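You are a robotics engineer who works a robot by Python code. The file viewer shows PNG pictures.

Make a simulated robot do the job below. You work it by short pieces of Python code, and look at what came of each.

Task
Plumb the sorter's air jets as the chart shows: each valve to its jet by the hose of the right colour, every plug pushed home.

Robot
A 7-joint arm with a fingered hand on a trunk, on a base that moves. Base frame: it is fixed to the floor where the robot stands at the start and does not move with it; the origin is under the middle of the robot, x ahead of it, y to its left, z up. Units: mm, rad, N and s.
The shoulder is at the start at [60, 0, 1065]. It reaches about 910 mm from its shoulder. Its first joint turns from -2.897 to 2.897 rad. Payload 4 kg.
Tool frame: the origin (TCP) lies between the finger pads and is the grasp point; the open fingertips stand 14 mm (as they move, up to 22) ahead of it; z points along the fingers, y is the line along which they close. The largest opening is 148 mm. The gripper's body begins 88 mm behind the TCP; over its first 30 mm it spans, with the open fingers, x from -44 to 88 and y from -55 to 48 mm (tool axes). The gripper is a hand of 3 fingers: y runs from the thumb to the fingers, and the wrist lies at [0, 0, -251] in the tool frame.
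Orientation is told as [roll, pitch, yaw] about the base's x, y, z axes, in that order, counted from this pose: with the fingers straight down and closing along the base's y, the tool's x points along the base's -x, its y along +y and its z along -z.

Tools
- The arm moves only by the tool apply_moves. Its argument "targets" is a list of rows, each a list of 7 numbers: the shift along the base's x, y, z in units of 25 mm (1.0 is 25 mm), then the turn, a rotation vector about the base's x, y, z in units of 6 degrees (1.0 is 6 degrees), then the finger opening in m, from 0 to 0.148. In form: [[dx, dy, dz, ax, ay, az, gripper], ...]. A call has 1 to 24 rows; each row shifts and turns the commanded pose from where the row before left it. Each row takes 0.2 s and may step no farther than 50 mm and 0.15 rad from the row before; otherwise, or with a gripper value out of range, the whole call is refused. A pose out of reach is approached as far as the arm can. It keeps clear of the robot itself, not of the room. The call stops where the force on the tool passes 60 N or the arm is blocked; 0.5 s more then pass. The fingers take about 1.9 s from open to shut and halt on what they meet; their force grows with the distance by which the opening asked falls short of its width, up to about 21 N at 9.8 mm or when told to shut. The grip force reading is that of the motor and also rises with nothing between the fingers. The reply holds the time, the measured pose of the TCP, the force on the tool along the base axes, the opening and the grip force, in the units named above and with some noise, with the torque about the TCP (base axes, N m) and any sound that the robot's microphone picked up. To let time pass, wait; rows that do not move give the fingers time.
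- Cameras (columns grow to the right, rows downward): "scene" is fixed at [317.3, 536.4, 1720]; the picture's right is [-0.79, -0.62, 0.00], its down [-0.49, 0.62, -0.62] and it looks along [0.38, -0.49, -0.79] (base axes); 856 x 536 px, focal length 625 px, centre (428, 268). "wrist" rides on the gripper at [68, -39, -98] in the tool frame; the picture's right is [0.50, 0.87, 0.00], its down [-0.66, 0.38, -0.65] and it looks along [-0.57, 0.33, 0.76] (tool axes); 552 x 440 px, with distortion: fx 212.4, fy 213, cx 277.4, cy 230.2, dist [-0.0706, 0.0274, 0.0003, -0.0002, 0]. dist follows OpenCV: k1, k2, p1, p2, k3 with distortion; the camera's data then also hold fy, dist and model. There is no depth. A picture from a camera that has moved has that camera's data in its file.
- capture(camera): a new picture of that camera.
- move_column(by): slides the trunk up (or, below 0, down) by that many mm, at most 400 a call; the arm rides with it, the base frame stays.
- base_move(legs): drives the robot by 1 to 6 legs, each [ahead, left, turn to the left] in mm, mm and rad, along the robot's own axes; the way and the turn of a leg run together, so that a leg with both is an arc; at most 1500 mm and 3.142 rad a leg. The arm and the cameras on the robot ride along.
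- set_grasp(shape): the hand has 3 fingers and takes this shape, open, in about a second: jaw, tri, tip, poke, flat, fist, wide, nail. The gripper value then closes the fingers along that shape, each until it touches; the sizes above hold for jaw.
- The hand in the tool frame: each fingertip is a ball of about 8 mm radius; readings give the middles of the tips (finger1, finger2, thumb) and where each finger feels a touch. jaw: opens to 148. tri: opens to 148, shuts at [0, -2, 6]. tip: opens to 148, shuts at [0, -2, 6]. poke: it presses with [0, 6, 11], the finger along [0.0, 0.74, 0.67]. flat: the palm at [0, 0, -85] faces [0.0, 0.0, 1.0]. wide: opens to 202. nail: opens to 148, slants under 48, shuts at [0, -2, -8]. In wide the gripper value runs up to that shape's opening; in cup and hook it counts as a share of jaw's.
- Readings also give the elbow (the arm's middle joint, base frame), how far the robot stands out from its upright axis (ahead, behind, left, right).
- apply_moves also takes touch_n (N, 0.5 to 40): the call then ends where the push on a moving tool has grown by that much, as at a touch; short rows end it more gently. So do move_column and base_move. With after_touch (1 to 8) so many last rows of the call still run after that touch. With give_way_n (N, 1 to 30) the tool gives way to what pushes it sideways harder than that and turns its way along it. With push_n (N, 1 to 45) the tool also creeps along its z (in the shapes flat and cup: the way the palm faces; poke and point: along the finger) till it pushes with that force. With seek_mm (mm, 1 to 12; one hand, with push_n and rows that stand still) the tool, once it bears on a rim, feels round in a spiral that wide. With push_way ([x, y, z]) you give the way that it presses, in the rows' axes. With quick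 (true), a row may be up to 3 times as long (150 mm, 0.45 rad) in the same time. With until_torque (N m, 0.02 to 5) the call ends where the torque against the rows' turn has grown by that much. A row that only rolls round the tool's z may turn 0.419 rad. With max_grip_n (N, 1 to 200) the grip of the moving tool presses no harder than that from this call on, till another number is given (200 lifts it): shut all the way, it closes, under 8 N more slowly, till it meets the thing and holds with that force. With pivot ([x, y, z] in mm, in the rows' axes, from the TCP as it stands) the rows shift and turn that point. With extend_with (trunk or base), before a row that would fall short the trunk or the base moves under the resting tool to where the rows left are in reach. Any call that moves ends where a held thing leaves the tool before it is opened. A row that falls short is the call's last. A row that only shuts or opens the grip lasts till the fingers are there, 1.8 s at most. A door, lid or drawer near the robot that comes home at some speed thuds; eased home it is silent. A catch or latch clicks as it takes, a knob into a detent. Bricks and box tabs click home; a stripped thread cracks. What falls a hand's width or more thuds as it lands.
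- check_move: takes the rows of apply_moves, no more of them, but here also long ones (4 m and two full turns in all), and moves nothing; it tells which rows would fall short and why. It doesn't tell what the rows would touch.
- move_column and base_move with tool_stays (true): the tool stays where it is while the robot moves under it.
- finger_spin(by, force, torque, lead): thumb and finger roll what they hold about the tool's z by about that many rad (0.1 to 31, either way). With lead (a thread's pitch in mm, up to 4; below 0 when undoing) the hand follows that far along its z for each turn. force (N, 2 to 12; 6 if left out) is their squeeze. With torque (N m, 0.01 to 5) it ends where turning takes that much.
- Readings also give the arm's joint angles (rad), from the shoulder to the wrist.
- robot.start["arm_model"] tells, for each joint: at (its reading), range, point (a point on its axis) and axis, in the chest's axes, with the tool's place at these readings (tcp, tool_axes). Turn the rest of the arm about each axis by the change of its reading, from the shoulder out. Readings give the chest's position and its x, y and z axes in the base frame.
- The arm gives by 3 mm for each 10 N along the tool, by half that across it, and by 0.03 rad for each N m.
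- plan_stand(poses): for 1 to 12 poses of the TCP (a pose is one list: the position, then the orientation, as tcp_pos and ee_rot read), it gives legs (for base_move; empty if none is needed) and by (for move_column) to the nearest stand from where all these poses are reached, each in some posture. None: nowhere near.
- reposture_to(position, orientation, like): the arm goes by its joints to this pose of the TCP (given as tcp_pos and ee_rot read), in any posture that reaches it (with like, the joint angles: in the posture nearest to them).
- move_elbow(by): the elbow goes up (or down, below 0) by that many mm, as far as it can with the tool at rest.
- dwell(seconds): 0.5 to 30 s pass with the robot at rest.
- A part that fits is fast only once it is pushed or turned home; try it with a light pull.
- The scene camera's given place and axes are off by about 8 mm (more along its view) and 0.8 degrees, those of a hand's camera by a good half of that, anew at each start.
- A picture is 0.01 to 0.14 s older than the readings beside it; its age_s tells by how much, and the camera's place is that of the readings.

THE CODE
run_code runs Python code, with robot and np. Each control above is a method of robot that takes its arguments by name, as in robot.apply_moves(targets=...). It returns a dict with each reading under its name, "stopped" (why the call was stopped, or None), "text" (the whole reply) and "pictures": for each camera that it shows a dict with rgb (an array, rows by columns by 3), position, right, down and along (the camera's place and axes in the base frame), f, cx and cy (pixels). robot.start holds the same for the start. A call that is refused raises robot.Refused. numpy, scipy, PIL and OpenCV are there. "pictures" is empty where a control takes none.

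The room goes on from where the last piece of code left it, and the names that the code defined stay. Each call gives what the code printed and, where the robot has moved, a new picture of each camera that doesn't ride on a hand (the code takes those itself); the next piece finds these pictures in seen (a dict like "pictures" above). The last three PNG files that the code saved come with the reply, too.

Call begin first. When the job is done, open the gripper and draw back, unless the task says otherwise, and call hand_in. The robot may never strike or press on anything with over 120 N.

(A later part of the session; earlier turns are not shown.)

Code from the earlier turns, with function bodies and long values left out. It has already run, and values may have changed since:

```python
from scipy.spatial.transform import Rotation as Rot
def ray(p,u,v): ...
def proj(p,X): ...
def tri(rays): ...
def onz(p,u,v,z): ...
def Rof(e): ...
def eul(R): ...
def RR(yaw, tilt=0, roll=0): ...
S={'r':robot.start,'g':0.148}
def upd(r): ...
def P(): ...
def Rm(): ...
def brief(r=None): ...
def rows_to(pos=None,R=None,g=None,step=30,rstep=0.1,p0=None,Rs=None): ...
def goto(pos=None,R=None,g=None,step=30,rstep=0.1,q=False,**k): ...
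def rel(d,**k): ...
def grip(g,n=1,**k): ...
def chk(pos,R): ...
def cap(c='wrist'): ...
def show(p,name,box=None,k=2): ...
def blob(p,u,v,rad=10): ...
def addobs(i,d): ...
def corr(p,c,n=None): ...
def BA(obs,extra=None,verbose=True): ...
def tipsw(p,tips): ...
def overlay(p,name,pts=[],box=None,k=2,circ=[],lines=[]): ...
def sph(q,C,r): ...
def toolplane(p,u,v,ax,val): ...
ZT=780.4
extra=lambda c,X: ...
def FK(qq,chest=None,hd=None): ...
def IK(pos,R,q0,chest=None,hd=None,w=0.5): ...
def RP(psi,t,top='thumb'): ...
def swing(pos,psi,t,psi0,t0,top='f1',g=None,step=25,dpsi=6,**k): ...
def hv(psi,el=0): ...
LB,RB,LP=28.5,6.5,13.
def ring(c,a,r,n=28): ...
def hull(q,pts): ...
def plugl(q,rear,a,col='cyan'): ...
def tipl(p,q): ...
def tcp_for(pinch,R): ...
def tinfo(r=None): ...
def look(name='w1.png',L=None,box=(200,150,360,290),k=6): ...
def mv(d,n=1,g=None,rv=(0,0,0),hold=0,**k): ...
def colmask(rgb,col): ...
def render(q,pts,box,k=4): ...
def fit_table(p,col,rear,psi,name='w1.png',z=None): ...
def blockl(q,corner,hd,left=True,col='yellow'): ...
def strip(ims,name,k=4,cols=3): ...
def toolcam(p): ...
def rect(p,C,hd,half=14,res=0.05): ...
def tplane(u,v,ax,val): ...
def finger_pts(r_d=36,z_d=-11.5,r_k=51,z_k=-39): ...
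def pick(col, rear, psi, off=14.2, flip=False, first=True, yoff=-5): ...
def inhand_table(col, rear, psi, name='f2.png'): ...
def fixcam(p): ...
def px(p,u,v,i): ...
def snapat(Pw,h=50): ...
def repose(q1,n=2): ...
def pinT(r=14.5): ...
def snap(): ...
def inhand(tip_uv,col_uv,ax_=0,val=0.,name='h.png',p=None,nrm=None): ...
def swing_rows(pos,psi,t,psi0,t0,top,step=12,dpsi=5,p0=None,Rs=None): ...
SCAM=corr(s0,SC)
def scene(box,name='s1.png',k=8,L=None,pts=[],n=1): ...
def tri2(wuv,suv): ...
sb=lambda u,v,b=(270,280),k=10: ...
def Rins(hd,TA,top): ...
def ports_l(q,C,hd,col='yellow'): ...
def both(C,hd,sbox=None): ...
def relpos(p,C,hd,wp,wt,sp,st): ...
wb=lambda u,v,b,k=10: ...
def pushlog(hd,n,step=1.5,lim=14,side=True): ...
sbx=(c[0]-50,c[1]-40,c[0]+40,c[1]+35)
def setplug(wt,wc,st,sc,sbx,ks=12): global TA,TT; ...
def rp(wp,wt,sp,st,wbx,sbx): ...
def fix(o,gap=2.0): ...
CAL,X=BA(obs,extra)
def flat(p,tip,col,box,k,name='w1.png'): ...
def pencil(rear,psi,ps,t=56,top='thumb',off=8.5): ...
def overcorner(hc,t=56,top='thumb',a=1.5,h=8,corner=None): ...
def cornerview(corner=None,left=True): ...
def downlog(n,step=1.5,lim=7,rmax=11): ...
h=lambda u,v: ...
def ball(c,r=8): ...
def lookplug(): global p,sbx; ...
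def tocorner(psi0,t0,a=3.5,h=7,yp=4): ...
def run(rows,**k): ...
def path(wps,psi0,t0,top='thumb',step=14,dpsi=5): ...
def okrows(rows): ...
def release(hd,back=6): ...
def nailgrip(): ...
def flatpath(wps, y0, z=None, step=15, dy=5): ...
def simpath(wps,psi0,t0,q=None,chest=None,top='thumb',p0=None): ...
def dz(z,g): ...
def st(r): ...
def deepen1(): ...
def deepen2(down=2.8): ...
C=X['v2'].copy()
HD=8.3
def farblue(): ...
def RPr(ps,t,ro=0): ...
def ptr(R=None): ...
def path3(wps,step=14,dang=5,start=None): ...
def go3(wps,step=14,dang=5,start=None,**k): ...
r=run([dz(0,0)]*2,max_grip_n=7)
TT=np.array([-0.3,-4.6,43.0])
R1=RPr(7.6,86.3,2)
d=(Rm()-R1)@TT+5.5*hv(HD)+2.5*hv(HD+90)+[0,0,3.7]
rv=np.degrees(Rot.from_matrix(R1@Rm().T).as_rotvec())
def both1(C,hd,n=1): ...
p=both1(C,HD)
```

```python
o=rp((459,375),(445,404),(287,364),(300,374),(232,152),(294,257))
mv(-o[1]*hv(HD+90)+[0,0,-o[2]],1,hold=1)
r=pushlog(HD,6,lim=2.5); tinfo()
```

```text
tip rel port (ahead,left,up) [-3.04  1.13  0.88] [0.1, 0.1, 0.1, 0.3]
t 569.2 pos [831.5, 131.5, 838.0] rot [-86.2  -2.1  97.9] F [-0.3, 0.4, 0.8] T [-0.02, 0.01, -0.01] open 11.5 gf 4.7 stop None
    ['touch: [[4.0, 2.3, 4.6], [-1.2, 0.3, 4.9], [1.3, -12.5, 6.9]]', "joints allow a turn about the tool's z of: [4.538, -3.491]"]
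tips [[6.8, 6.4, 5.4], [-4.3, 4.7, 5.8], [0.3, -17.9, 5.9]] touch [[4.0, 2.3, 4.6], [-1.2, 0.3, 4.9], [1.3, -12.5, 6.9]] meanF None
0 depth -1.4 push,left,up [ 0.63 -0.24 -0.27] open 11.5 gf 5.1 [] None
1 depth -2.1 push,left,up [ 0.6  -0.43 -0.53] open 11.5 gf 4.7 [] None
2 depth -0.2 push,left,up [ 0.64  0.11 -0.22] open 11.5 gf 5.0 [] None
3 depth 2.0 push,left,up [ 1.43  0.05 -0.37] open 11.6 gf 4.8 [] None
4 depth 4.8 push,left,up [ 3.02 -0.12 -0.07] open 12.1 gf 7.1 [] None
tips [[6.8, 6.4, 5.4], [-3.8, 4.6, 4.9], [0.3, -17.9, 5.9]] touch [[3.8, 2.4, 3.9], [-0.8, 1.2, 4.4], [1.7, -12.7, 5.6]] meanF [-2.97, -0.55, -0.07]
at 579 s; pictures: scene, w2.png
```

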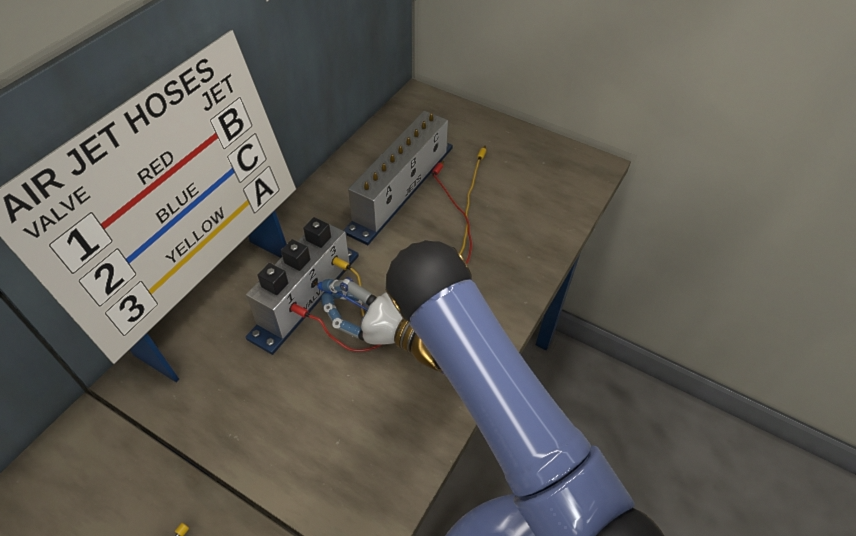

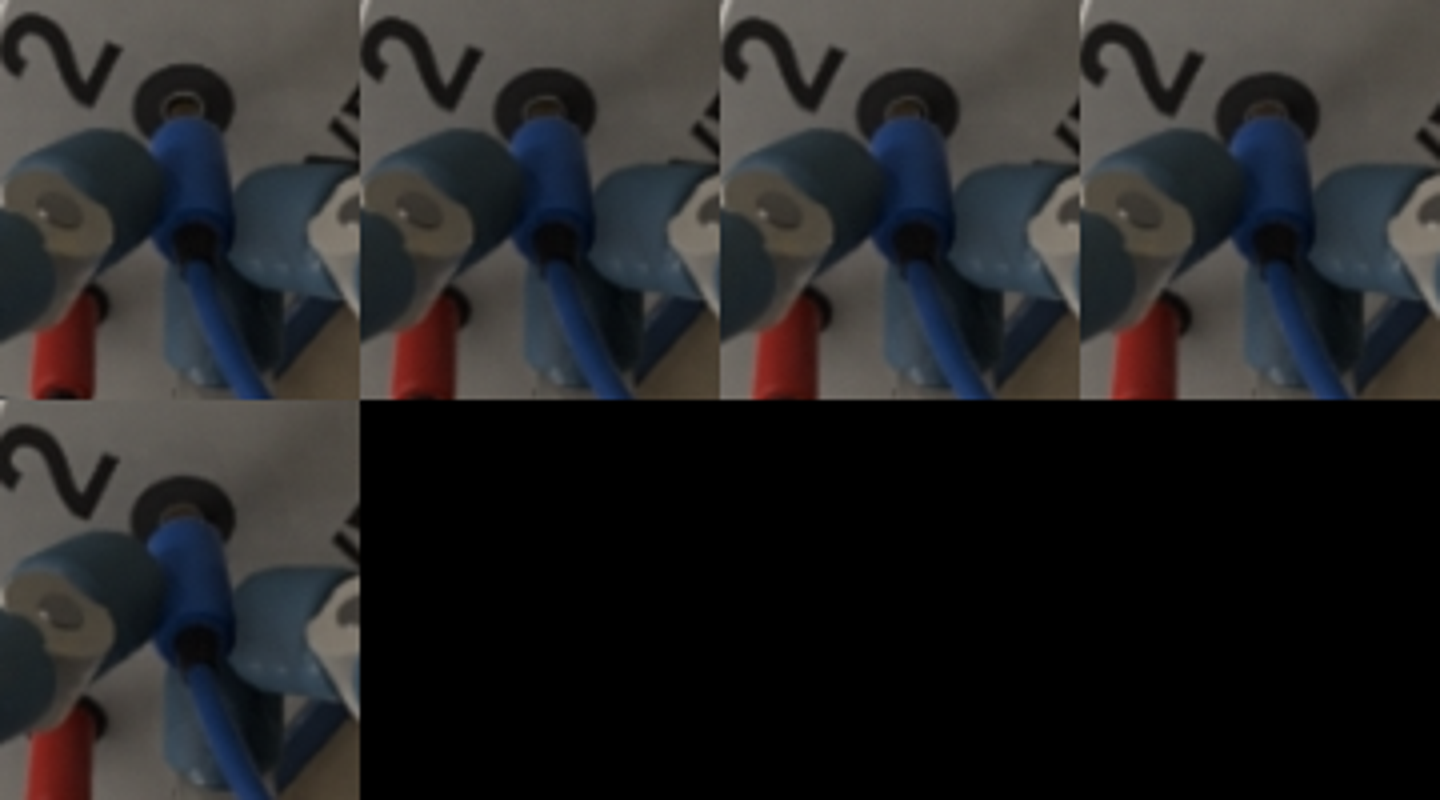

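```python
r=run([dz(0,0)]*2,max_grip_n=18); st(r)
r=pushlog(HD,8,lim=16); tinfo()
```

```text
[839.5, 133.1, 837.1] F [-2.31, -0.36, 0.57] op 11.4 gf 17.8 [[5.3, 5.8, 4.4], [-3.8, 4.6, 4.9], [0.8, -17.1, 6.3]] [[3.2, 2.2, 4.3], [-0.5, 0.8, 4.6], [1.3, -12.8, 6.2]] None
0 depth 3.8 push,left,up [3.83 0.21 0.83] open 11.4 gf 18.3 [] None
1 depth 5.5 push,left,up [7.39 0.54 0.47] open 11.4 gf 18.0 [] None
2 depth 6.0 push,left,up [ 9.2   0.05 -0.48] open 11.5 gf 18.3 [] None
3 depth 8.7 push,left,up [ 7.19  0.38 -0.19] open 11.5 gf 18.2 [] None
4 depth 9.0 push,left,up [11.38  1.75  0.28] open 11.7 gf 18.3 [] None
5 depth 8.3 push,left,up [13.48  1.64  0.34] open 11.8 gf 17.7 [] None
6 depth 8.8 push,left,up [16.38  2.19 -0.85] open 11.8 gf 17.7 [] None
tips [[5.3, 7.0, 3.5], [-3.5, 4.2, 3.8], [0.4, -17.0, 4.9]] touch [[3.0, 3.2, 4.5], [0.0, 2.0, 3.8], [1.0, -13.0, 7.0]] meanF [-16.52, -0.2, -0.85]
at 593 s; pictures: scene, w2.png
```

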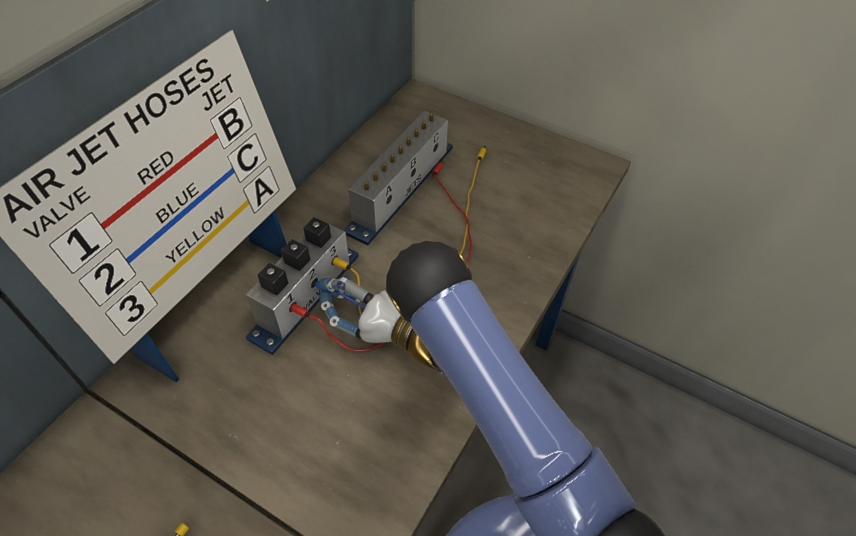

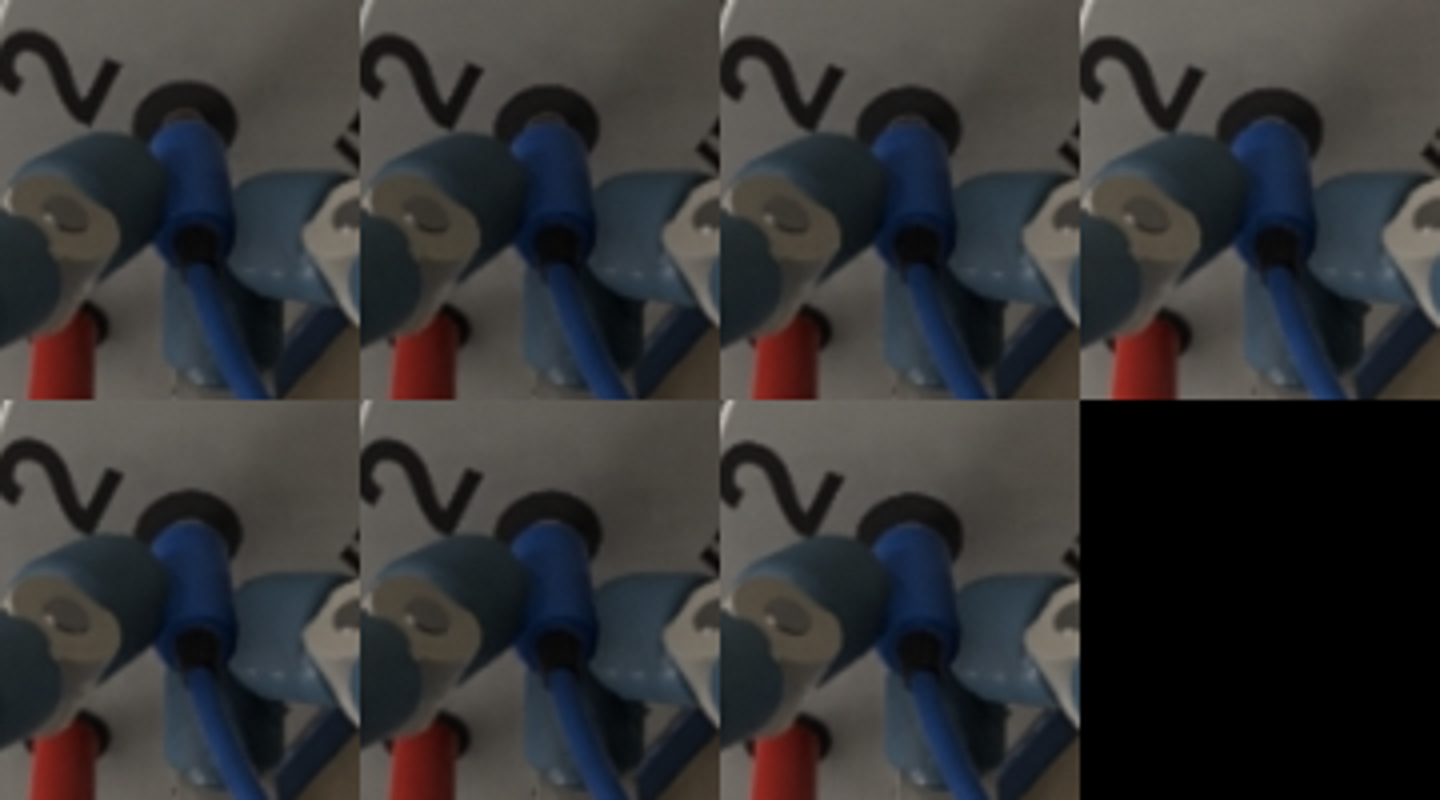

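```python
p=both1(C,HD)
s=scene((294,257,364,317),k=14,n=3,L=plugl(SCAM,C-(LB+4.5)*hv(HD),hv(HD))+plugl(SCAM,X['v3']-LB*hv(HD),hv(HD)),name='s2.png')
```

```text
wbox (np.int64(232), np.int64(152), np.int64(322), np.int64(252))
sbox (np.int64(294), np.int64(257), np.int64(364), np.int64(317))
at 593 s; pictures: w1.png, s1.png, s2.png
```

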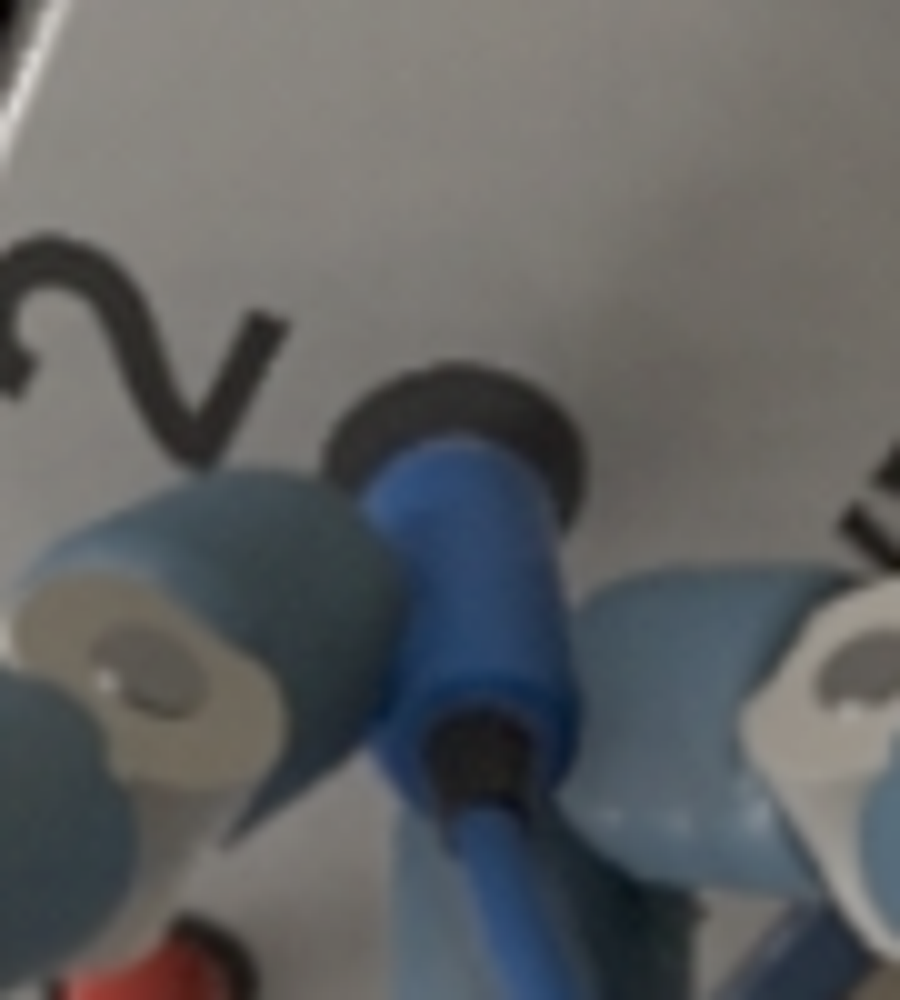

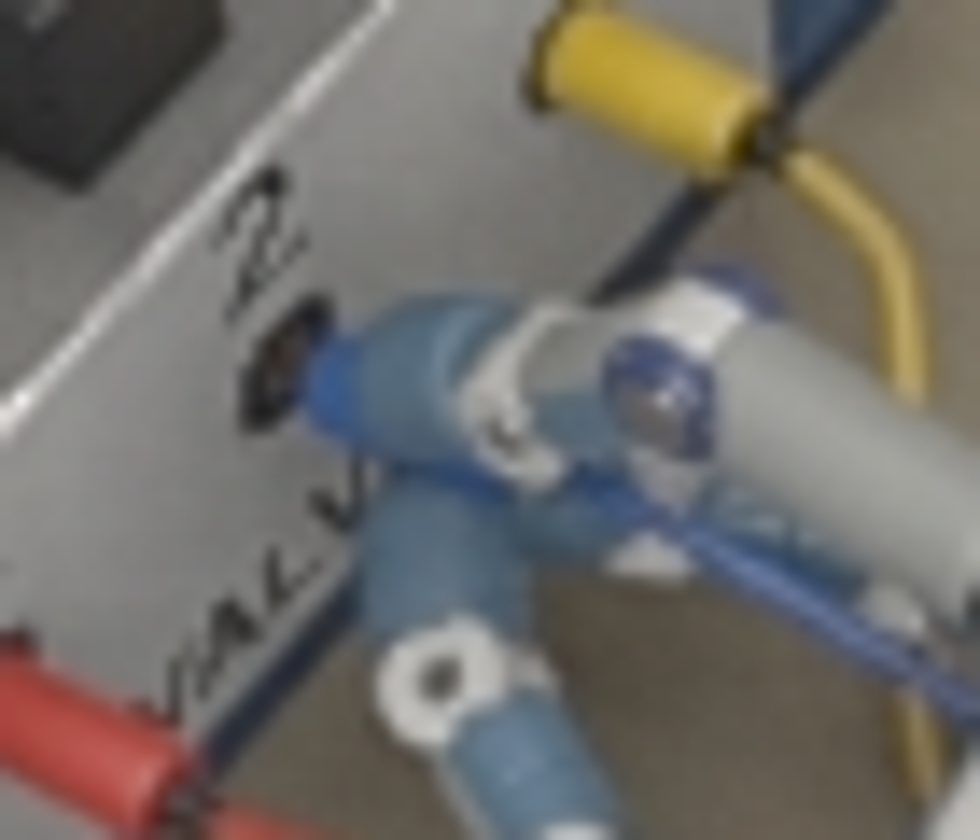

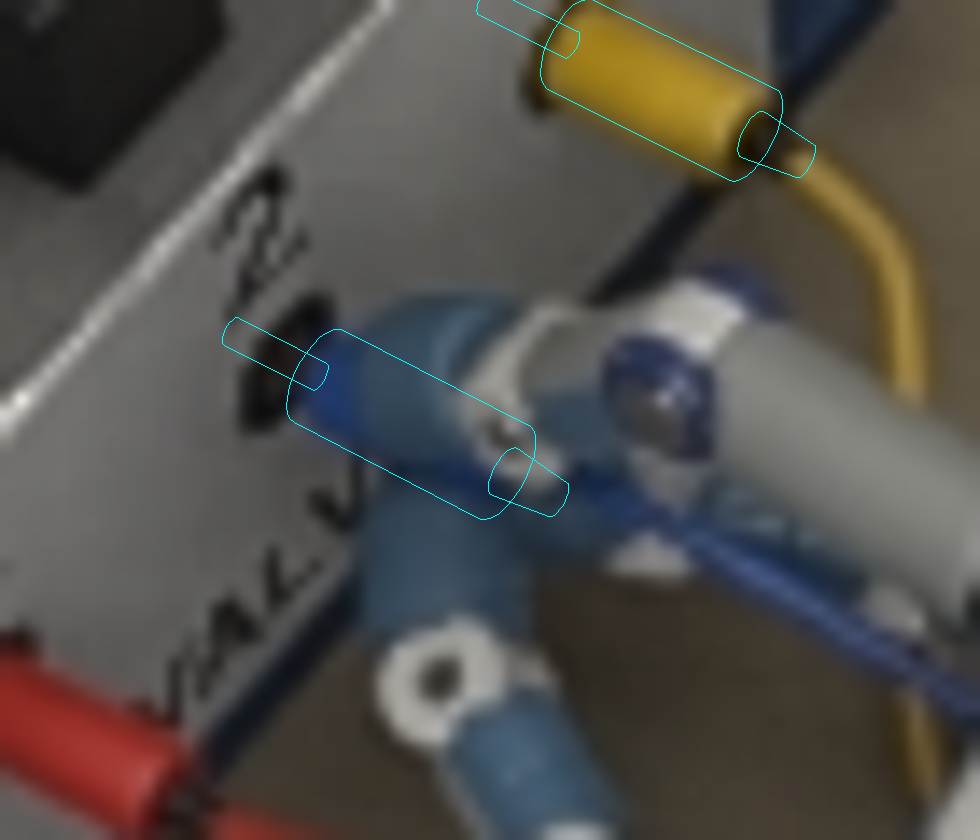

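```python
def nudge(a=0,l=0,u=0,hd=None):
    hd=HD if hd is None else hd
    d=(a*hv(hd)+l*hv(hd+90)+[0,0,u])/25
    r=run([[*map(float,d),0,0,0,S['g']]]+[dz(0,S['g'])]*3); F=np.array(r['mean force'])
    print('depth %.1f'%((P()+Rm()@TT-C)@hv(hd)),'push,left,up',np.array([-F@hv(hd),F@hv(hd+90),F[2]]),'T',r['wrist_torque'],r['opening'],r['grasp_force'],[l for l in r['text'].split('\n') if 'sound' in l or 'click' in l]); return cap()['rgb'][165:265,230:320]
ims=[nudge(l=.8),nudge(l=.8),nudge(l=.6)]
strip(ims,'w2.png',k=4,cols=4)
```

```text
depth 9.8 push,left,up [16.08  2.38 -1.01] T [0.0, -0.09, -0.01] 11.8 17.8 []
depth 9.5 push,left,up [14.36  0.83 -1.37] T [-0.01, -0.03, -0.03] 11.8 18.2 []
depth 9.7 push,left,up [14.12  1.28 -0.27] T [0.01, -0.07, -0.07] 11.8 17.9 []
at 597 s; pictures: scene, w2.png
```

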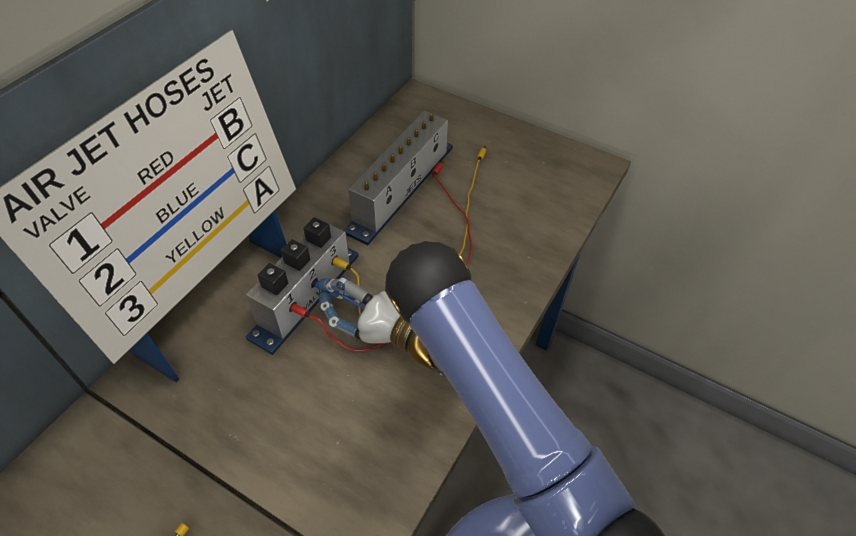

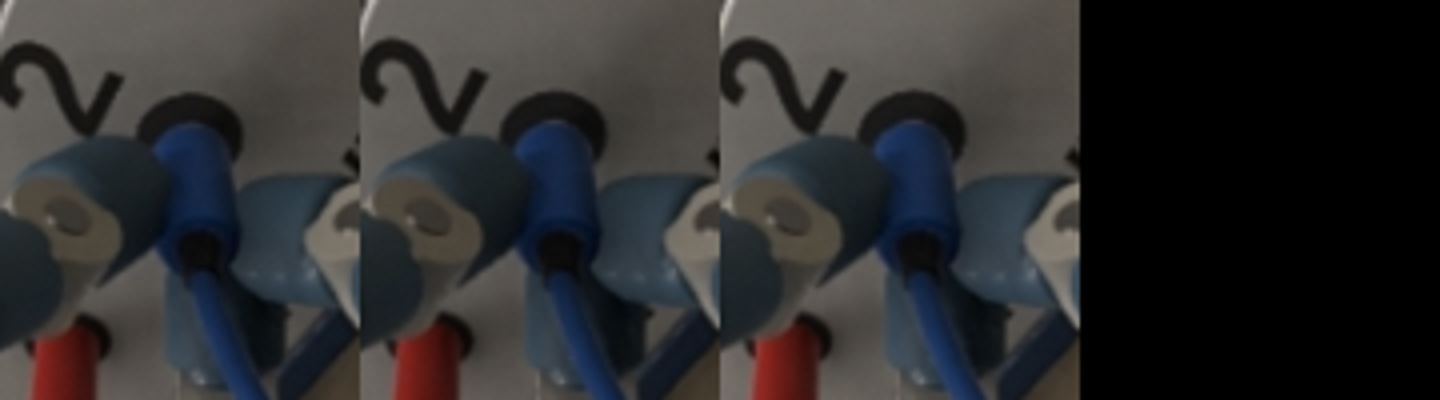

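```python
ims=[nudge(l=.6,u=-.3,a=.5)]
r=run([dz(0,0)],max_grip_n=21)
for i in range(6):
    ims.append(nudge(a=1.3))
    if -np.array(S['r']['mean force'])@hv(HD)>22: break
tinfo(); strip(ims,'w2.png',k=4,cols=4)
```

```text
depth 10.3 push,left,up [12.33  0.78  0.  ] T [-0.01, -0.07, -0.05] 11.8 17.7 []
depth 11.4 push,left,up [14.69  1.21 -1.05] T [0.01, -0.08, -0.05] 12.6 20.7 []
depth 11.7 push,left,up [15.69  1.23 -0.09] T [0.01, -0.12, -0.04] 12.9 20.8 []
depth 10.9 push,left,up [17.56  1.2  -0.79] T [0.02, -0.11, -0.06] 13.0 21.1 []
depth 11.4 push,left,up [19.4   1.91 -1.28] T [0.03, -0.06, -0.05] 13.4 20.9 []
depth 13.7 push,left,up [20.39  1.51 -1.45] T [0.03, -0.11, -0.01] 13.5 20.9 []
depth 17.1 push,left,up [15.91  1.43 -1.3 ] T [0.0, -0.11, -0.02] 13.5 20.5 []
tips [[4.0, 7.2, 3.8], [-3.2, 4.7, 3.0], [-0.1, -15.6, 4.9]] touch [None, [0.3, 3.1, 3.0], [0.2, -11.7, 4.8]] meanF [-15.95, -0.88, -1.3]
at 605 s; pictures: scene, w2.png
```

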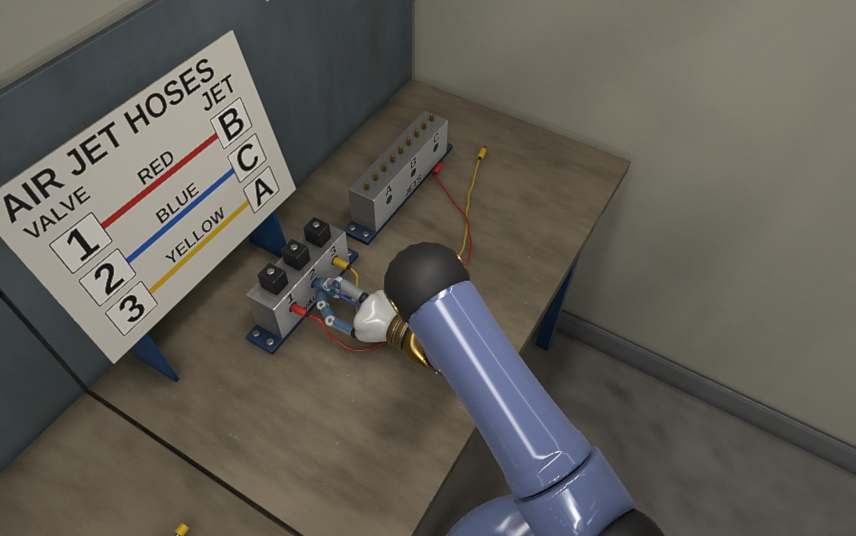

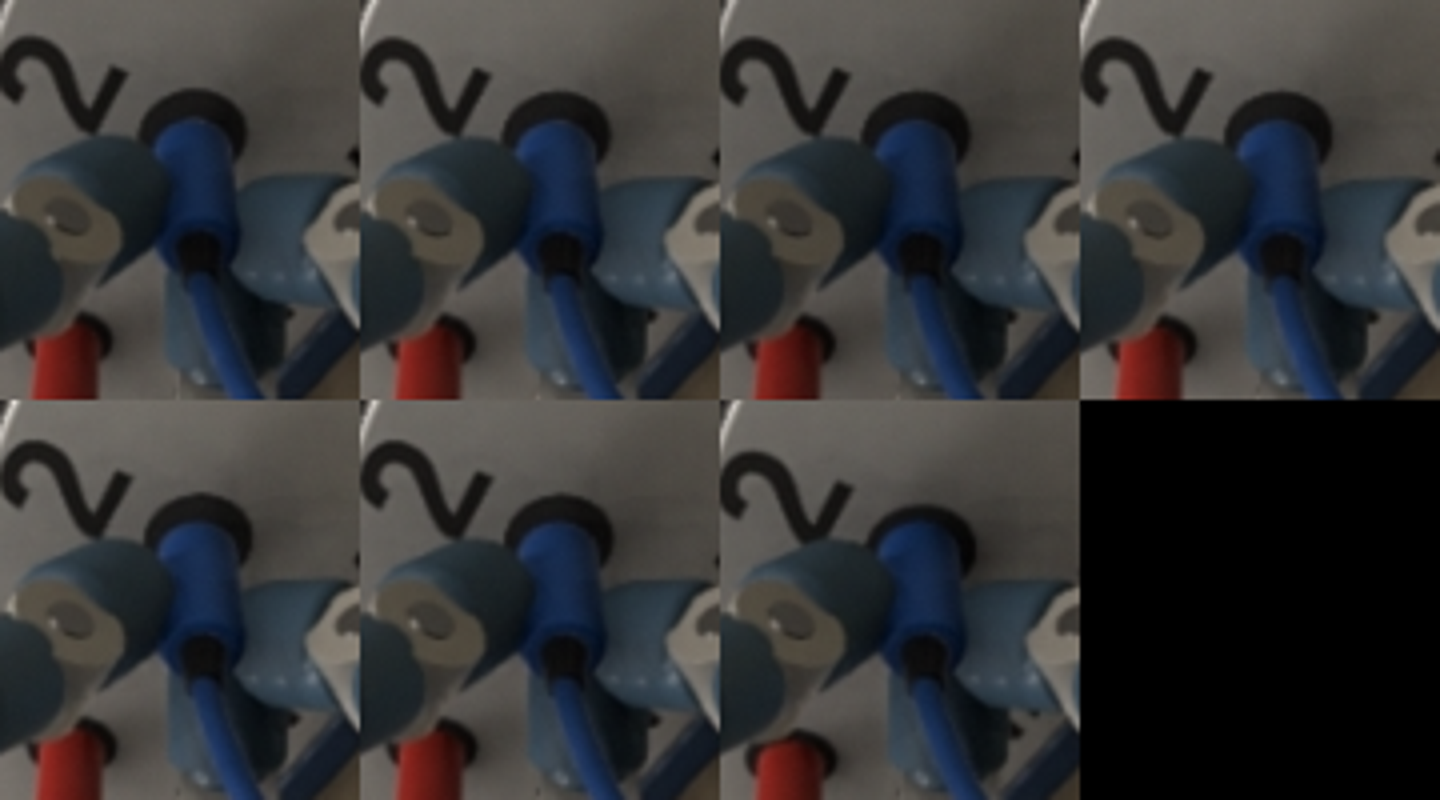

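```python
ims=[]
for i in range(4):
    ims.append(nudge(a=1.2))
    if -np.array(S['r']['mean force'])@hv(HD)>22: break
tinfo(); strip(ims,'w2.png',k=4,cols=4)
```

```text
depth 17.2 push,left,up [16.75  2.8  -1.44] T [-0.03, -0.1, -0.03] 13.4 21.1 []
depth 17.3 push,left,up [18.97  2.58 -0.84] T [0.02, -0.09, -0.04] 13.4 21.5 []
depth 17.8 push,left,up [22.41  3.44 -0.85] T [0.0, -0.13, -0.01] 13.8 21.5 []
tips [[4.0, 7.2, 3.8], [-3.2, 4.7, 3.0], [-0.1, -15.6, 4.9]] touch [None, [-0.3, 3.1, 3.2], [0.9, -10.0, 4.9]] meanF [-22.67, 0.17, -0.85]
at 608 s; pictures: scene, w2.png
```

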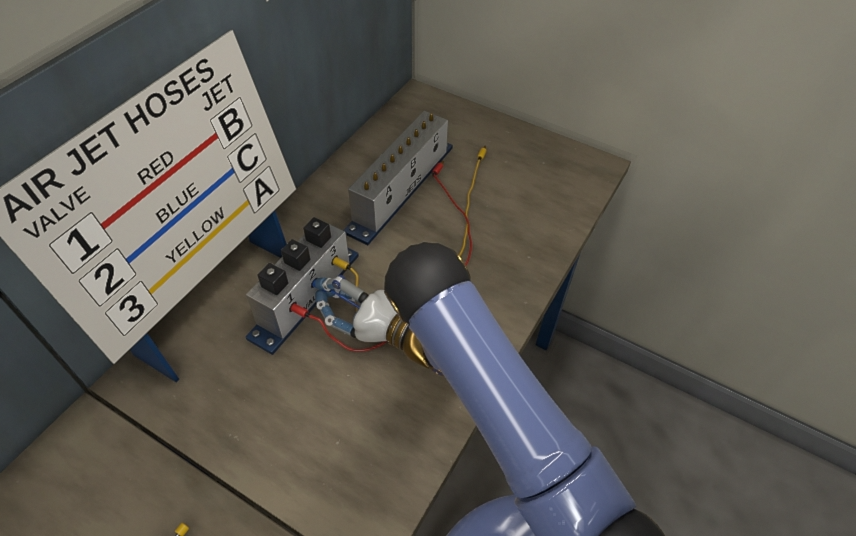

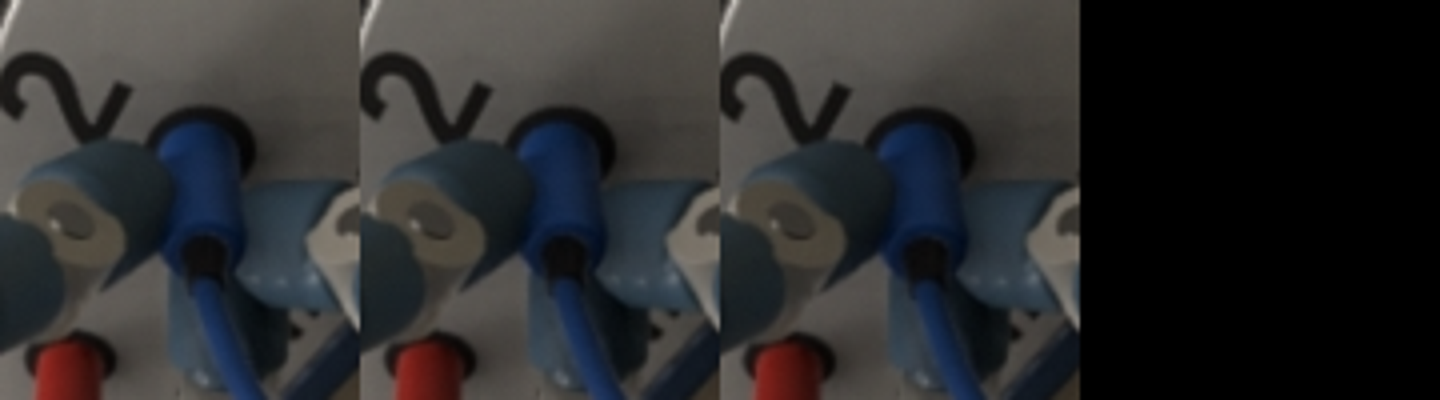

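```python
release(HD,back=11)
scene((270,230,400,360),k=7,n=2)
```

```text
t 609.8 pos [850.0, 136.9, 838.4] rot [-86.5  -1.8  97.7] F [-1.1, 1.6, 0.5] T [-0.01, -0.08, 0.02] open 12.9 gf 21.1 stop None
    ['mean force: [-2.59, 1.6, 0.01]', 'touch: [-, [0.5, 2.9, 2.9], [0.5, -11.7, 4.9]]', "joints allow a turn about the tool's z of: [4.538, -3.491]"]
tips [[4.0, 7.2, 3.8], [-3.2, 4.7, 3.0], [-0.1, -15.6, 4.9]] touch [None, [0.5, 2.9, 2.9], [0.5, -11.7, 4.9]] meanF [-2.59, 1.6, 0.01]
t 610.7 pos [849.7, 136.6, 838.7] rot [-86.4  -1.8  97.7] F [1.9, 2.0, -0.6] T [-0.02, -0.06, 0.03] open 12.8 gf 20.6 stop None
    ['mean force: [2.72, 2.42, -1.41]', 'touch: [-, [-0.3, 3.0, 3.2], [0.8, -12.0, 5.1]]', "joints allow a turn about the tool's z of: [4.538, -3.491]"]
tips [[4.0, 7.2, 3.8], [-3.2, 4.7, 3.0], [-0.1, -15.6, 4.9]] touch [None, [-0.3, 3.0, 3.2], [0.8, -12.0, 5.1]] meanF [2.72, 2.42, -1.41]
pull 3.0408521526899523
t 611.2 pos [849.8, 136.8, 838.8] rot [-86.4  -1.8  97.6] F [-0.3, 1.1, -1.1] T [-0.01, -0.05, -0.02] open 12.8 gf 21.0 stop None
    ['touch: [-, [0.4, 3.2, 2.4], [1.3, -12.0, 5.0]]', "joints allow a turn about the tool's z of: [4.538, -3.491]"]
tips [[4.0, 7.2, 3.8], [-3.2, 4.7, 3.0], [-0.1, -15.6, 4.9]] touch [None, [0.4, 3.2, 2.4], [1.3, -12.0, 5.0]] meanF None
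t 612.4 pos [850.5, 136.6, 837.9] rot [-86.3  -1.9  97.6] F [-0.2, -0.2, 0.3] T [-0.06, 0.04, -0.02] open 33.7 gf 0.0 stop None
    ['mean force: [-0.06, 0.77, -0.37]', "joints allow a turn about the tool's z of: [4.538, -3.491]"]
t 613.8 pos [826.8, 134.8, 843.7] rot [-86.3  -1.9  97.6] F [-0.8, 0.5, -0.4] T [0.0, 0.0, -0.02] open 33.1 gf 0.0 stop None
    ["joints allow a turn about the tool's z of: [4.538, -3.491]"]
tips [[21.1, 11.8, 6.2], [-20.6, 12.2, 5.9], [0.2, -23.6, 5.8]] touch None meanF None
t 616.8 pos [817.8, 131.7, 888.2] rot [-86.3  -1.9  97.6] F [0.7, 0.2, 0.6] T [-0.04, -0.05, 0.06] open 33.2 gf 0.1 stop None
    ["joints allow a turn about the tool's z of: [4.712, -3.665]"]
tips [[21.1, 11.8, 6.2], [-20.6, 12.2, 5.9], [0.2, -23.6, 5.8]] touch None meanF None
at 619 s; pictures: scene, w2.png, s1.png
```

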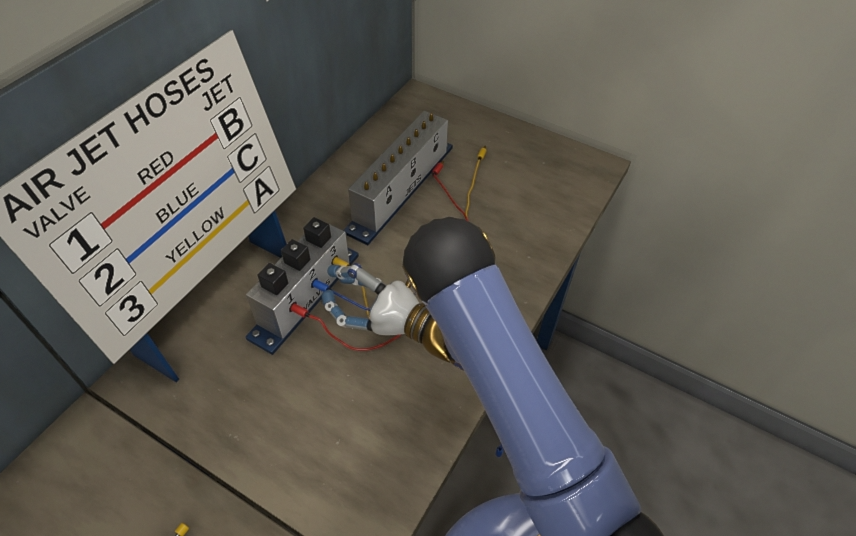

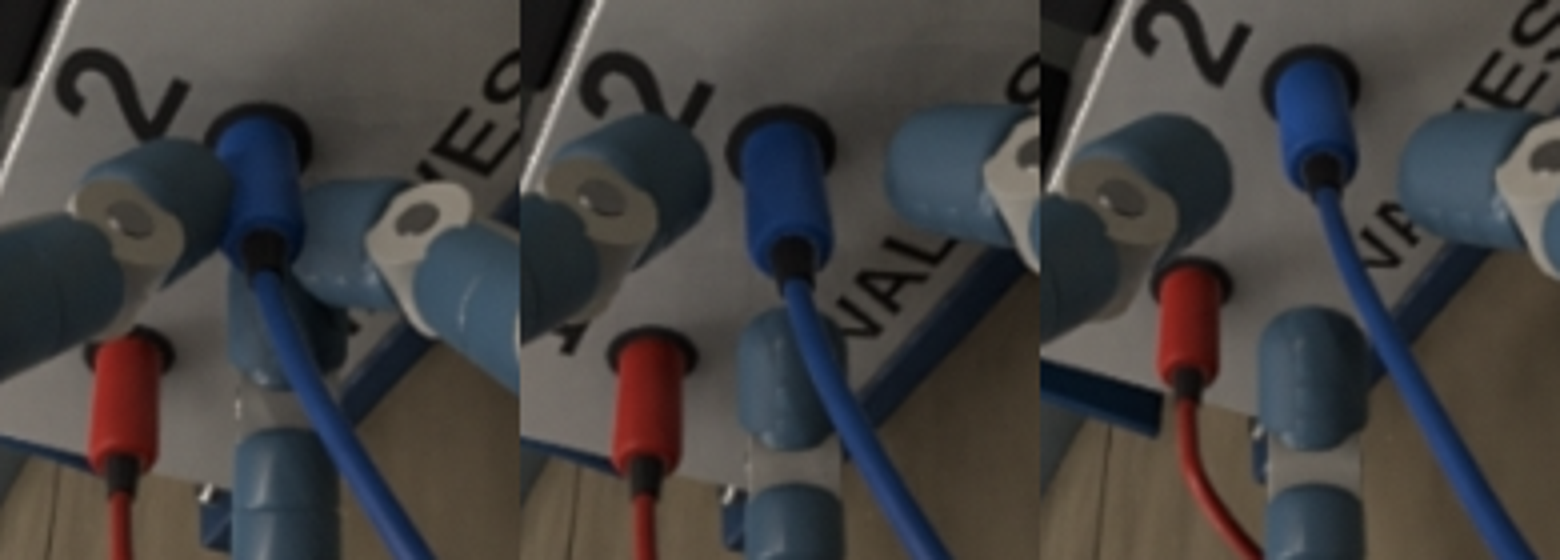

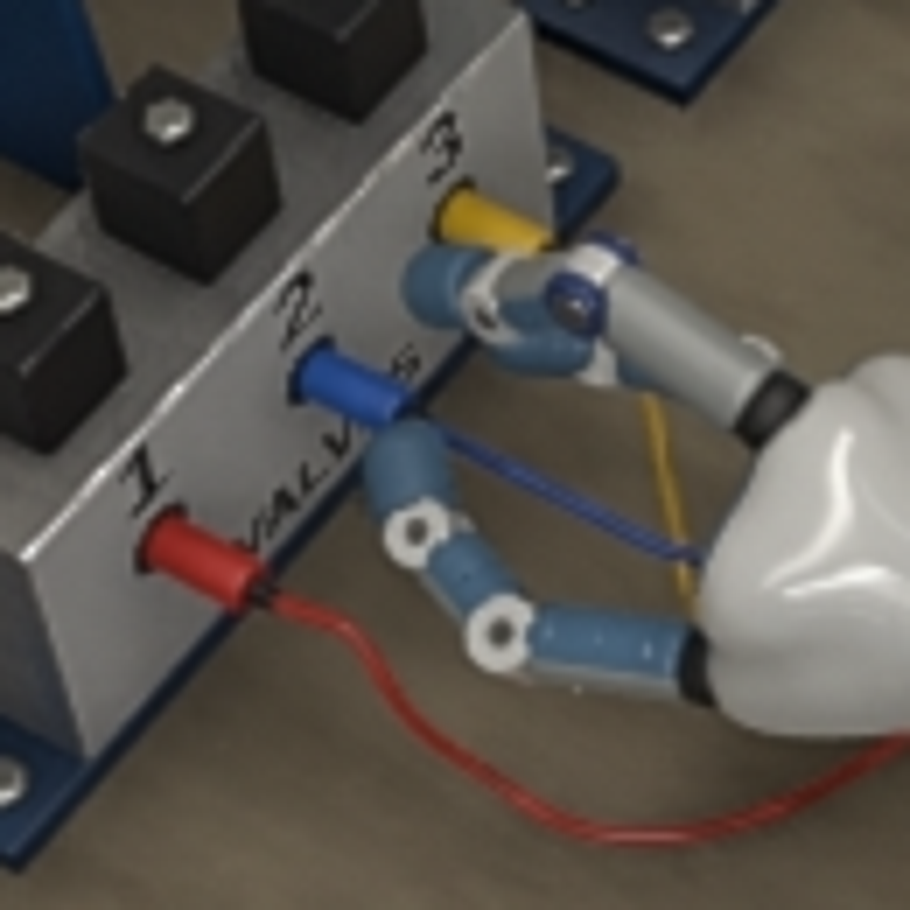

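```python
go3([((780,140,960),10,60,0)],step=20)
r=upd(robot.base_move(legs=[[-330,0,0]])); brief(r); print(r['robot x, y, heading'],r['stands out'])
r=upd(robot.dwell(seconds=3))
scene((400,280,640,520),name='s2.png',k=4,n=2)
p=cap(); overlay(p,'w1.png',k=2)
```

```text
every row is in reach
t 623.5 pos [780.7, 139.6, 960.0] rot [-60.   -0.1 100. ] F [-0.2, -0.5, 0.3] T [-0.01, 0.03, 0.0] open 33.2 gf 0.0 stop None
    ["joints allow a turn about the tool's z of: [2.443, -4.712]"]
[0.14, 0.473, -0.483, 2.231, 2.093, 0.901, 0.62] [438.5, 246.5, 1349.1] [10.1 60.   0.1]
t 626.1 pos [435.9, 134.0, 958.8] rot [-59.9  -0.1  99.4] F [0.0, -0.5, 0.9] T [-0.06, -0.02, 0.0] open 33.2 gf 0.1 stop None
[-139.8, 290.7, -0.011] [604.0, 329.0, 327.0, 321.0]
at 632 s; pictures: scene, s2.png, w1.png
```

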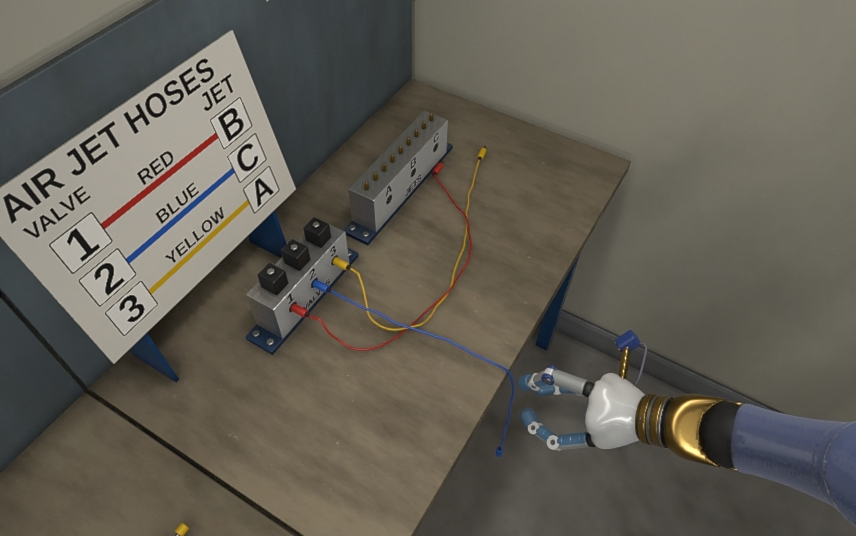

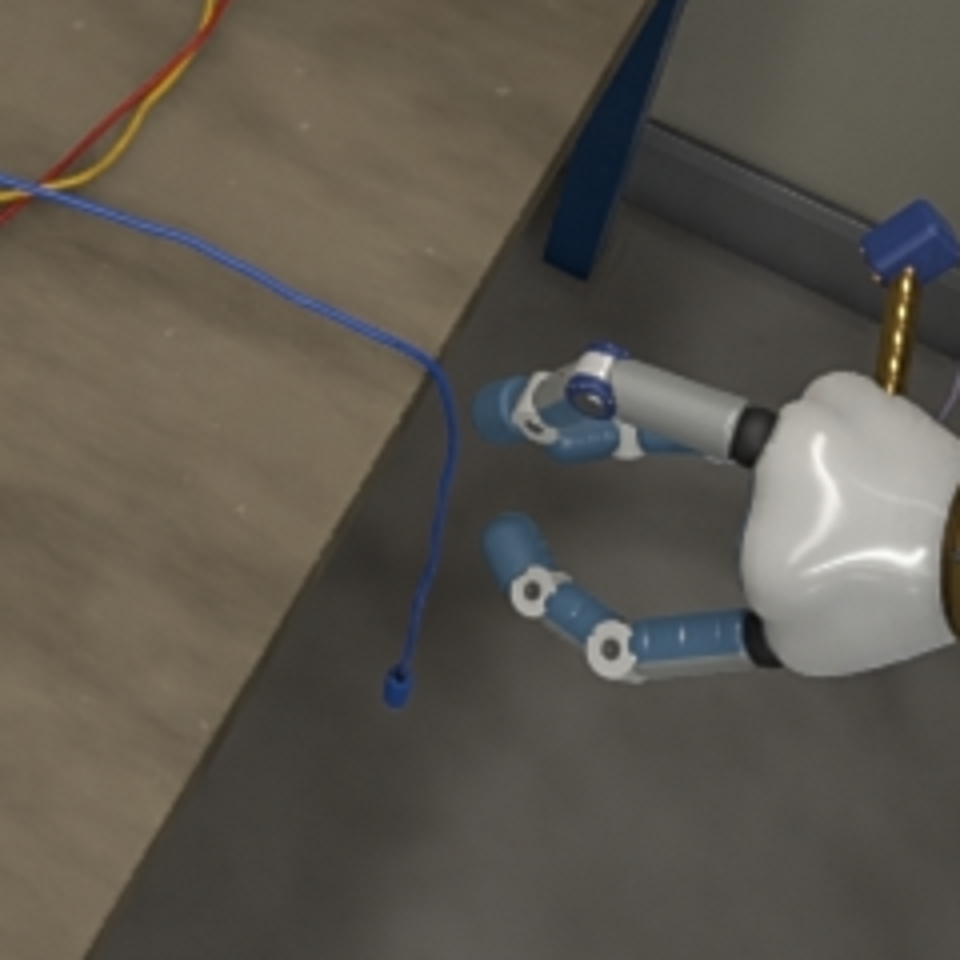

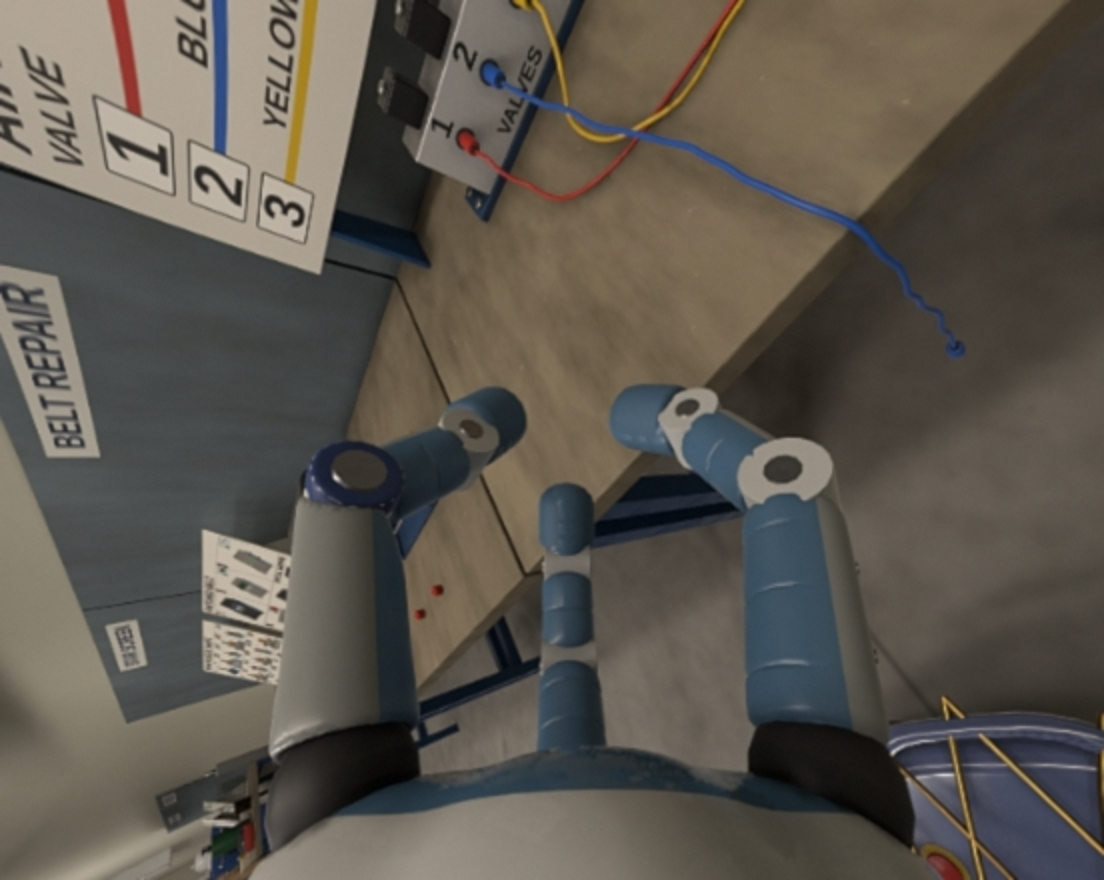

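```python
q=corr(p,CAL)
BP,res=tri([ray(q,*h(955,349)),ray(SCAM,*wb(397,690,(400,280),4))]); print(BP,res)
print('edge crossing',tri([ray(q,*h(852,224)),ray(SCAM,*wb(434,364,(400,280),4))]))
print(S['r']['text'])
for hdg,t,top in[(8,35,'thumb'),(8,25,'thumb')]:
    for ch in [(-140,290,760),(-60,200,760),(0,150,760),(-60,100,800),(0,0,800)]:
        # plug hangs straight down; the hand leans so that the hose leaves on the table side
        R=RP(hdg+180,0)  # thumb toward the robot
        R=Rot.from_rotvec(-np.radians(t)*hv(hdg+90)).as_matrix()@R
        out=[]
        for q0 in ([0,.8,0,1.8,0,.3,-1.5],[0,.8,0,1.8,0,-.3,-1.5],[0,.8,-.5,1.8,1.5,.5,-2.5],[0,.8,0,1.8,0,.3,1.5]):
            qq,e=IK(BP,R,np.array(q0,float),ch,0); out.append((qq.round(2),round(e,1)))
        print(t,ch,min(out,key=lambda o:o[1]+np.abs(o[0]).sum()*.01), R[:,2].round(2),R[:,1].round(2))
```

```text
[509.74  25.82 442.47] [0.1, 0.1]
edge crossing (array([529.53,  32.87, 779.76]), [0.3, 0.3])
clock: 629.5
tcp_pos: [436.0, 134.0, 959.1]
ee_rot: [-1.045, -0.001, 1.735]
wrist_force: [-0.1, 0.4, -0.8]
mean force: [-0.02, -0.09, -0.09]
wrist_torque: [-0.02, -0.01, -0.01]
opening: 33.2
grasp_force: 0.0
shape: jaw
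fingertips: [[21.1, 11.8, 6.2], [-20.6, 12.2, 5.9], [0.2, -23.6, 5.8]]
joint angles: [0.14, 0.473, -0.482, 2.229, 2.093, 0.901, 0.62]
elbow: [101.0, 249.7, 1347.7]
trunk travel left (down, up): [-499.0, 91.0]
robot x, y, heading: [-139.4, 290.7, -0.011]
stands out: [604.0, 329.0, 327.0, 321.0]
chest position: [-137.7, 290.6, 1063.9]
chest axes: [[1.0, -0.0064, -0.0001], [0.0064, 1.0, 0.0], [0.0001, 0.0, 1.0]]
35 (-140, 290, 760) (array([ 0.84,  1.12,  0.41,  1.45,  0.43,  0.2 , -1.27]), np.float64(0.0)) [ 0.57  0.08 -0.82] [0.81 0.11 0.57]
35 (-60, 200, 760) (array([ 0.32,  0.9 , -0.2 ,  1.95, -1.09, -0.52,  0.62]), np.float64(0.0)) [ 0.57  0.08 -0.82] [0.81 0.11 0.57]
35 (0, 150, 760) (array([ 0.17,  0.84, -0.29,  2.23, -0.81, -0.67,  0.39]), np.float64(0.0)) [ 0.57  0.08 -0.82] [0.81 0.11 0.57]
35 (-60, 100, 800) (array([-0.02,  1.  , -0.3 ,  2.04, -0.68, -0.61,  0.49]), np.float64(0.0)) [ 0.57  0.08 -0.82] [0.81 0.11 0.57]
35 (0, 0, 800) (array([-0.39,  0.98, -0.37,  2.28, -0.34, -0.75,  0.46]), np.float64(0.0)) [ 0.57  0.08 -0.82] [0.81 0.11 0.57]
25 (-140, 290, 760) (array([ 0.58,  1.09,  0.1 ,  1.32,  0.45,  0.43, -1.07]), np.float64(0.0)) [ 0.42  0.06 -0.91] [0.9  0.13 0.42]
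25 (-60, 200, 760) (array([ 0.67,  0.9 ,  0.3 ,  1.85,  0.45,  0.07, -1.11]), np.float64(0.0)) [ 0.42  0.06 -0.91] [0.9  0.13 0.42]
25 (0, 150, 760) (array([ 0.27,  0.78, -0.12,  2.13, -1.06, -0.33,  0.61]), np.float64(0.0)) [ 0.42  0.06 -0.91] [0.9  0.13 0.42]
25 (-60, 100, 800) (array([ 0.14,  0.94, -0.09,  1.94, -0.95, -0.25,  0.66]), np.float64(0.0)) [ 0.42  0.06 -0.91] [0.9  0.13 0.42]
25 (0, 0, 800) (array([-0.31,  0.9 , -0.29,  2.18, -0.54, -0.43,  0.58]), np.float64(0.0)) [ 0.42  0.06 -0.91] [0.9  0.13 0.42]
at 632 s; pictures: none, as the robot has not moved
```

```python
for uv,c in [((447,530),(206,289)),((480,503),(206,289)),((515,494),(206,289)),((440,510),(229,231)),((480,460),(229,231)),((520,448),(229,231))]:
    print(uv,[ (z,round(float(np.linalg.norm(onz(SCAM,*uv,z)[:2]-c)))) for z in (100,200,300,400,500)])
s=scene((400,120,520,300),k=6,n=3)
for nm,uv,z in [('y',(482,153),6.5),('ytip',(485,146),6.5),('ycol',(479.5,160),6.5),('r',(438,170),6.5),('cross',(468,220),4),('C',(436,147),60)]: print(nm,onz(SCAM,*uv,ZT+z))
```

```text
(447, 530) [(100, 372), (200, 350), (300, 328), (400, 308), (500, 289)]
(480, 503) [(100, 407), (200, 378), (300, 350), (400, 323), (500, 297)]
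(515, 494) [(100, 422), (200, 389), (300, 356), (400, 324), (500, 293)]
(440, 510) [(100, 380), (200, 356), (300, 334), (400, 313), (500, 294)]
(480, 460) [(100, 461), (200, 426), (300, 391), (400, 358), (500, 326)]
(520, 448) [(100, 486), (200, 444), (300, 404), (400, 364), (500, 326)]
y [ 882.46 -380.1   786.9 ]
ytip [ 891.06 -403.58  786.9 ]
ycol [ 873.2  -357.82  786.9 ]
r [ 923.49 -273.79  786.9 ]
cross [ 786.83 -199.15  784.4 ]
C [ 936.01 -280.15  840.4 ]
at 636 s; pictures: s1.png
```

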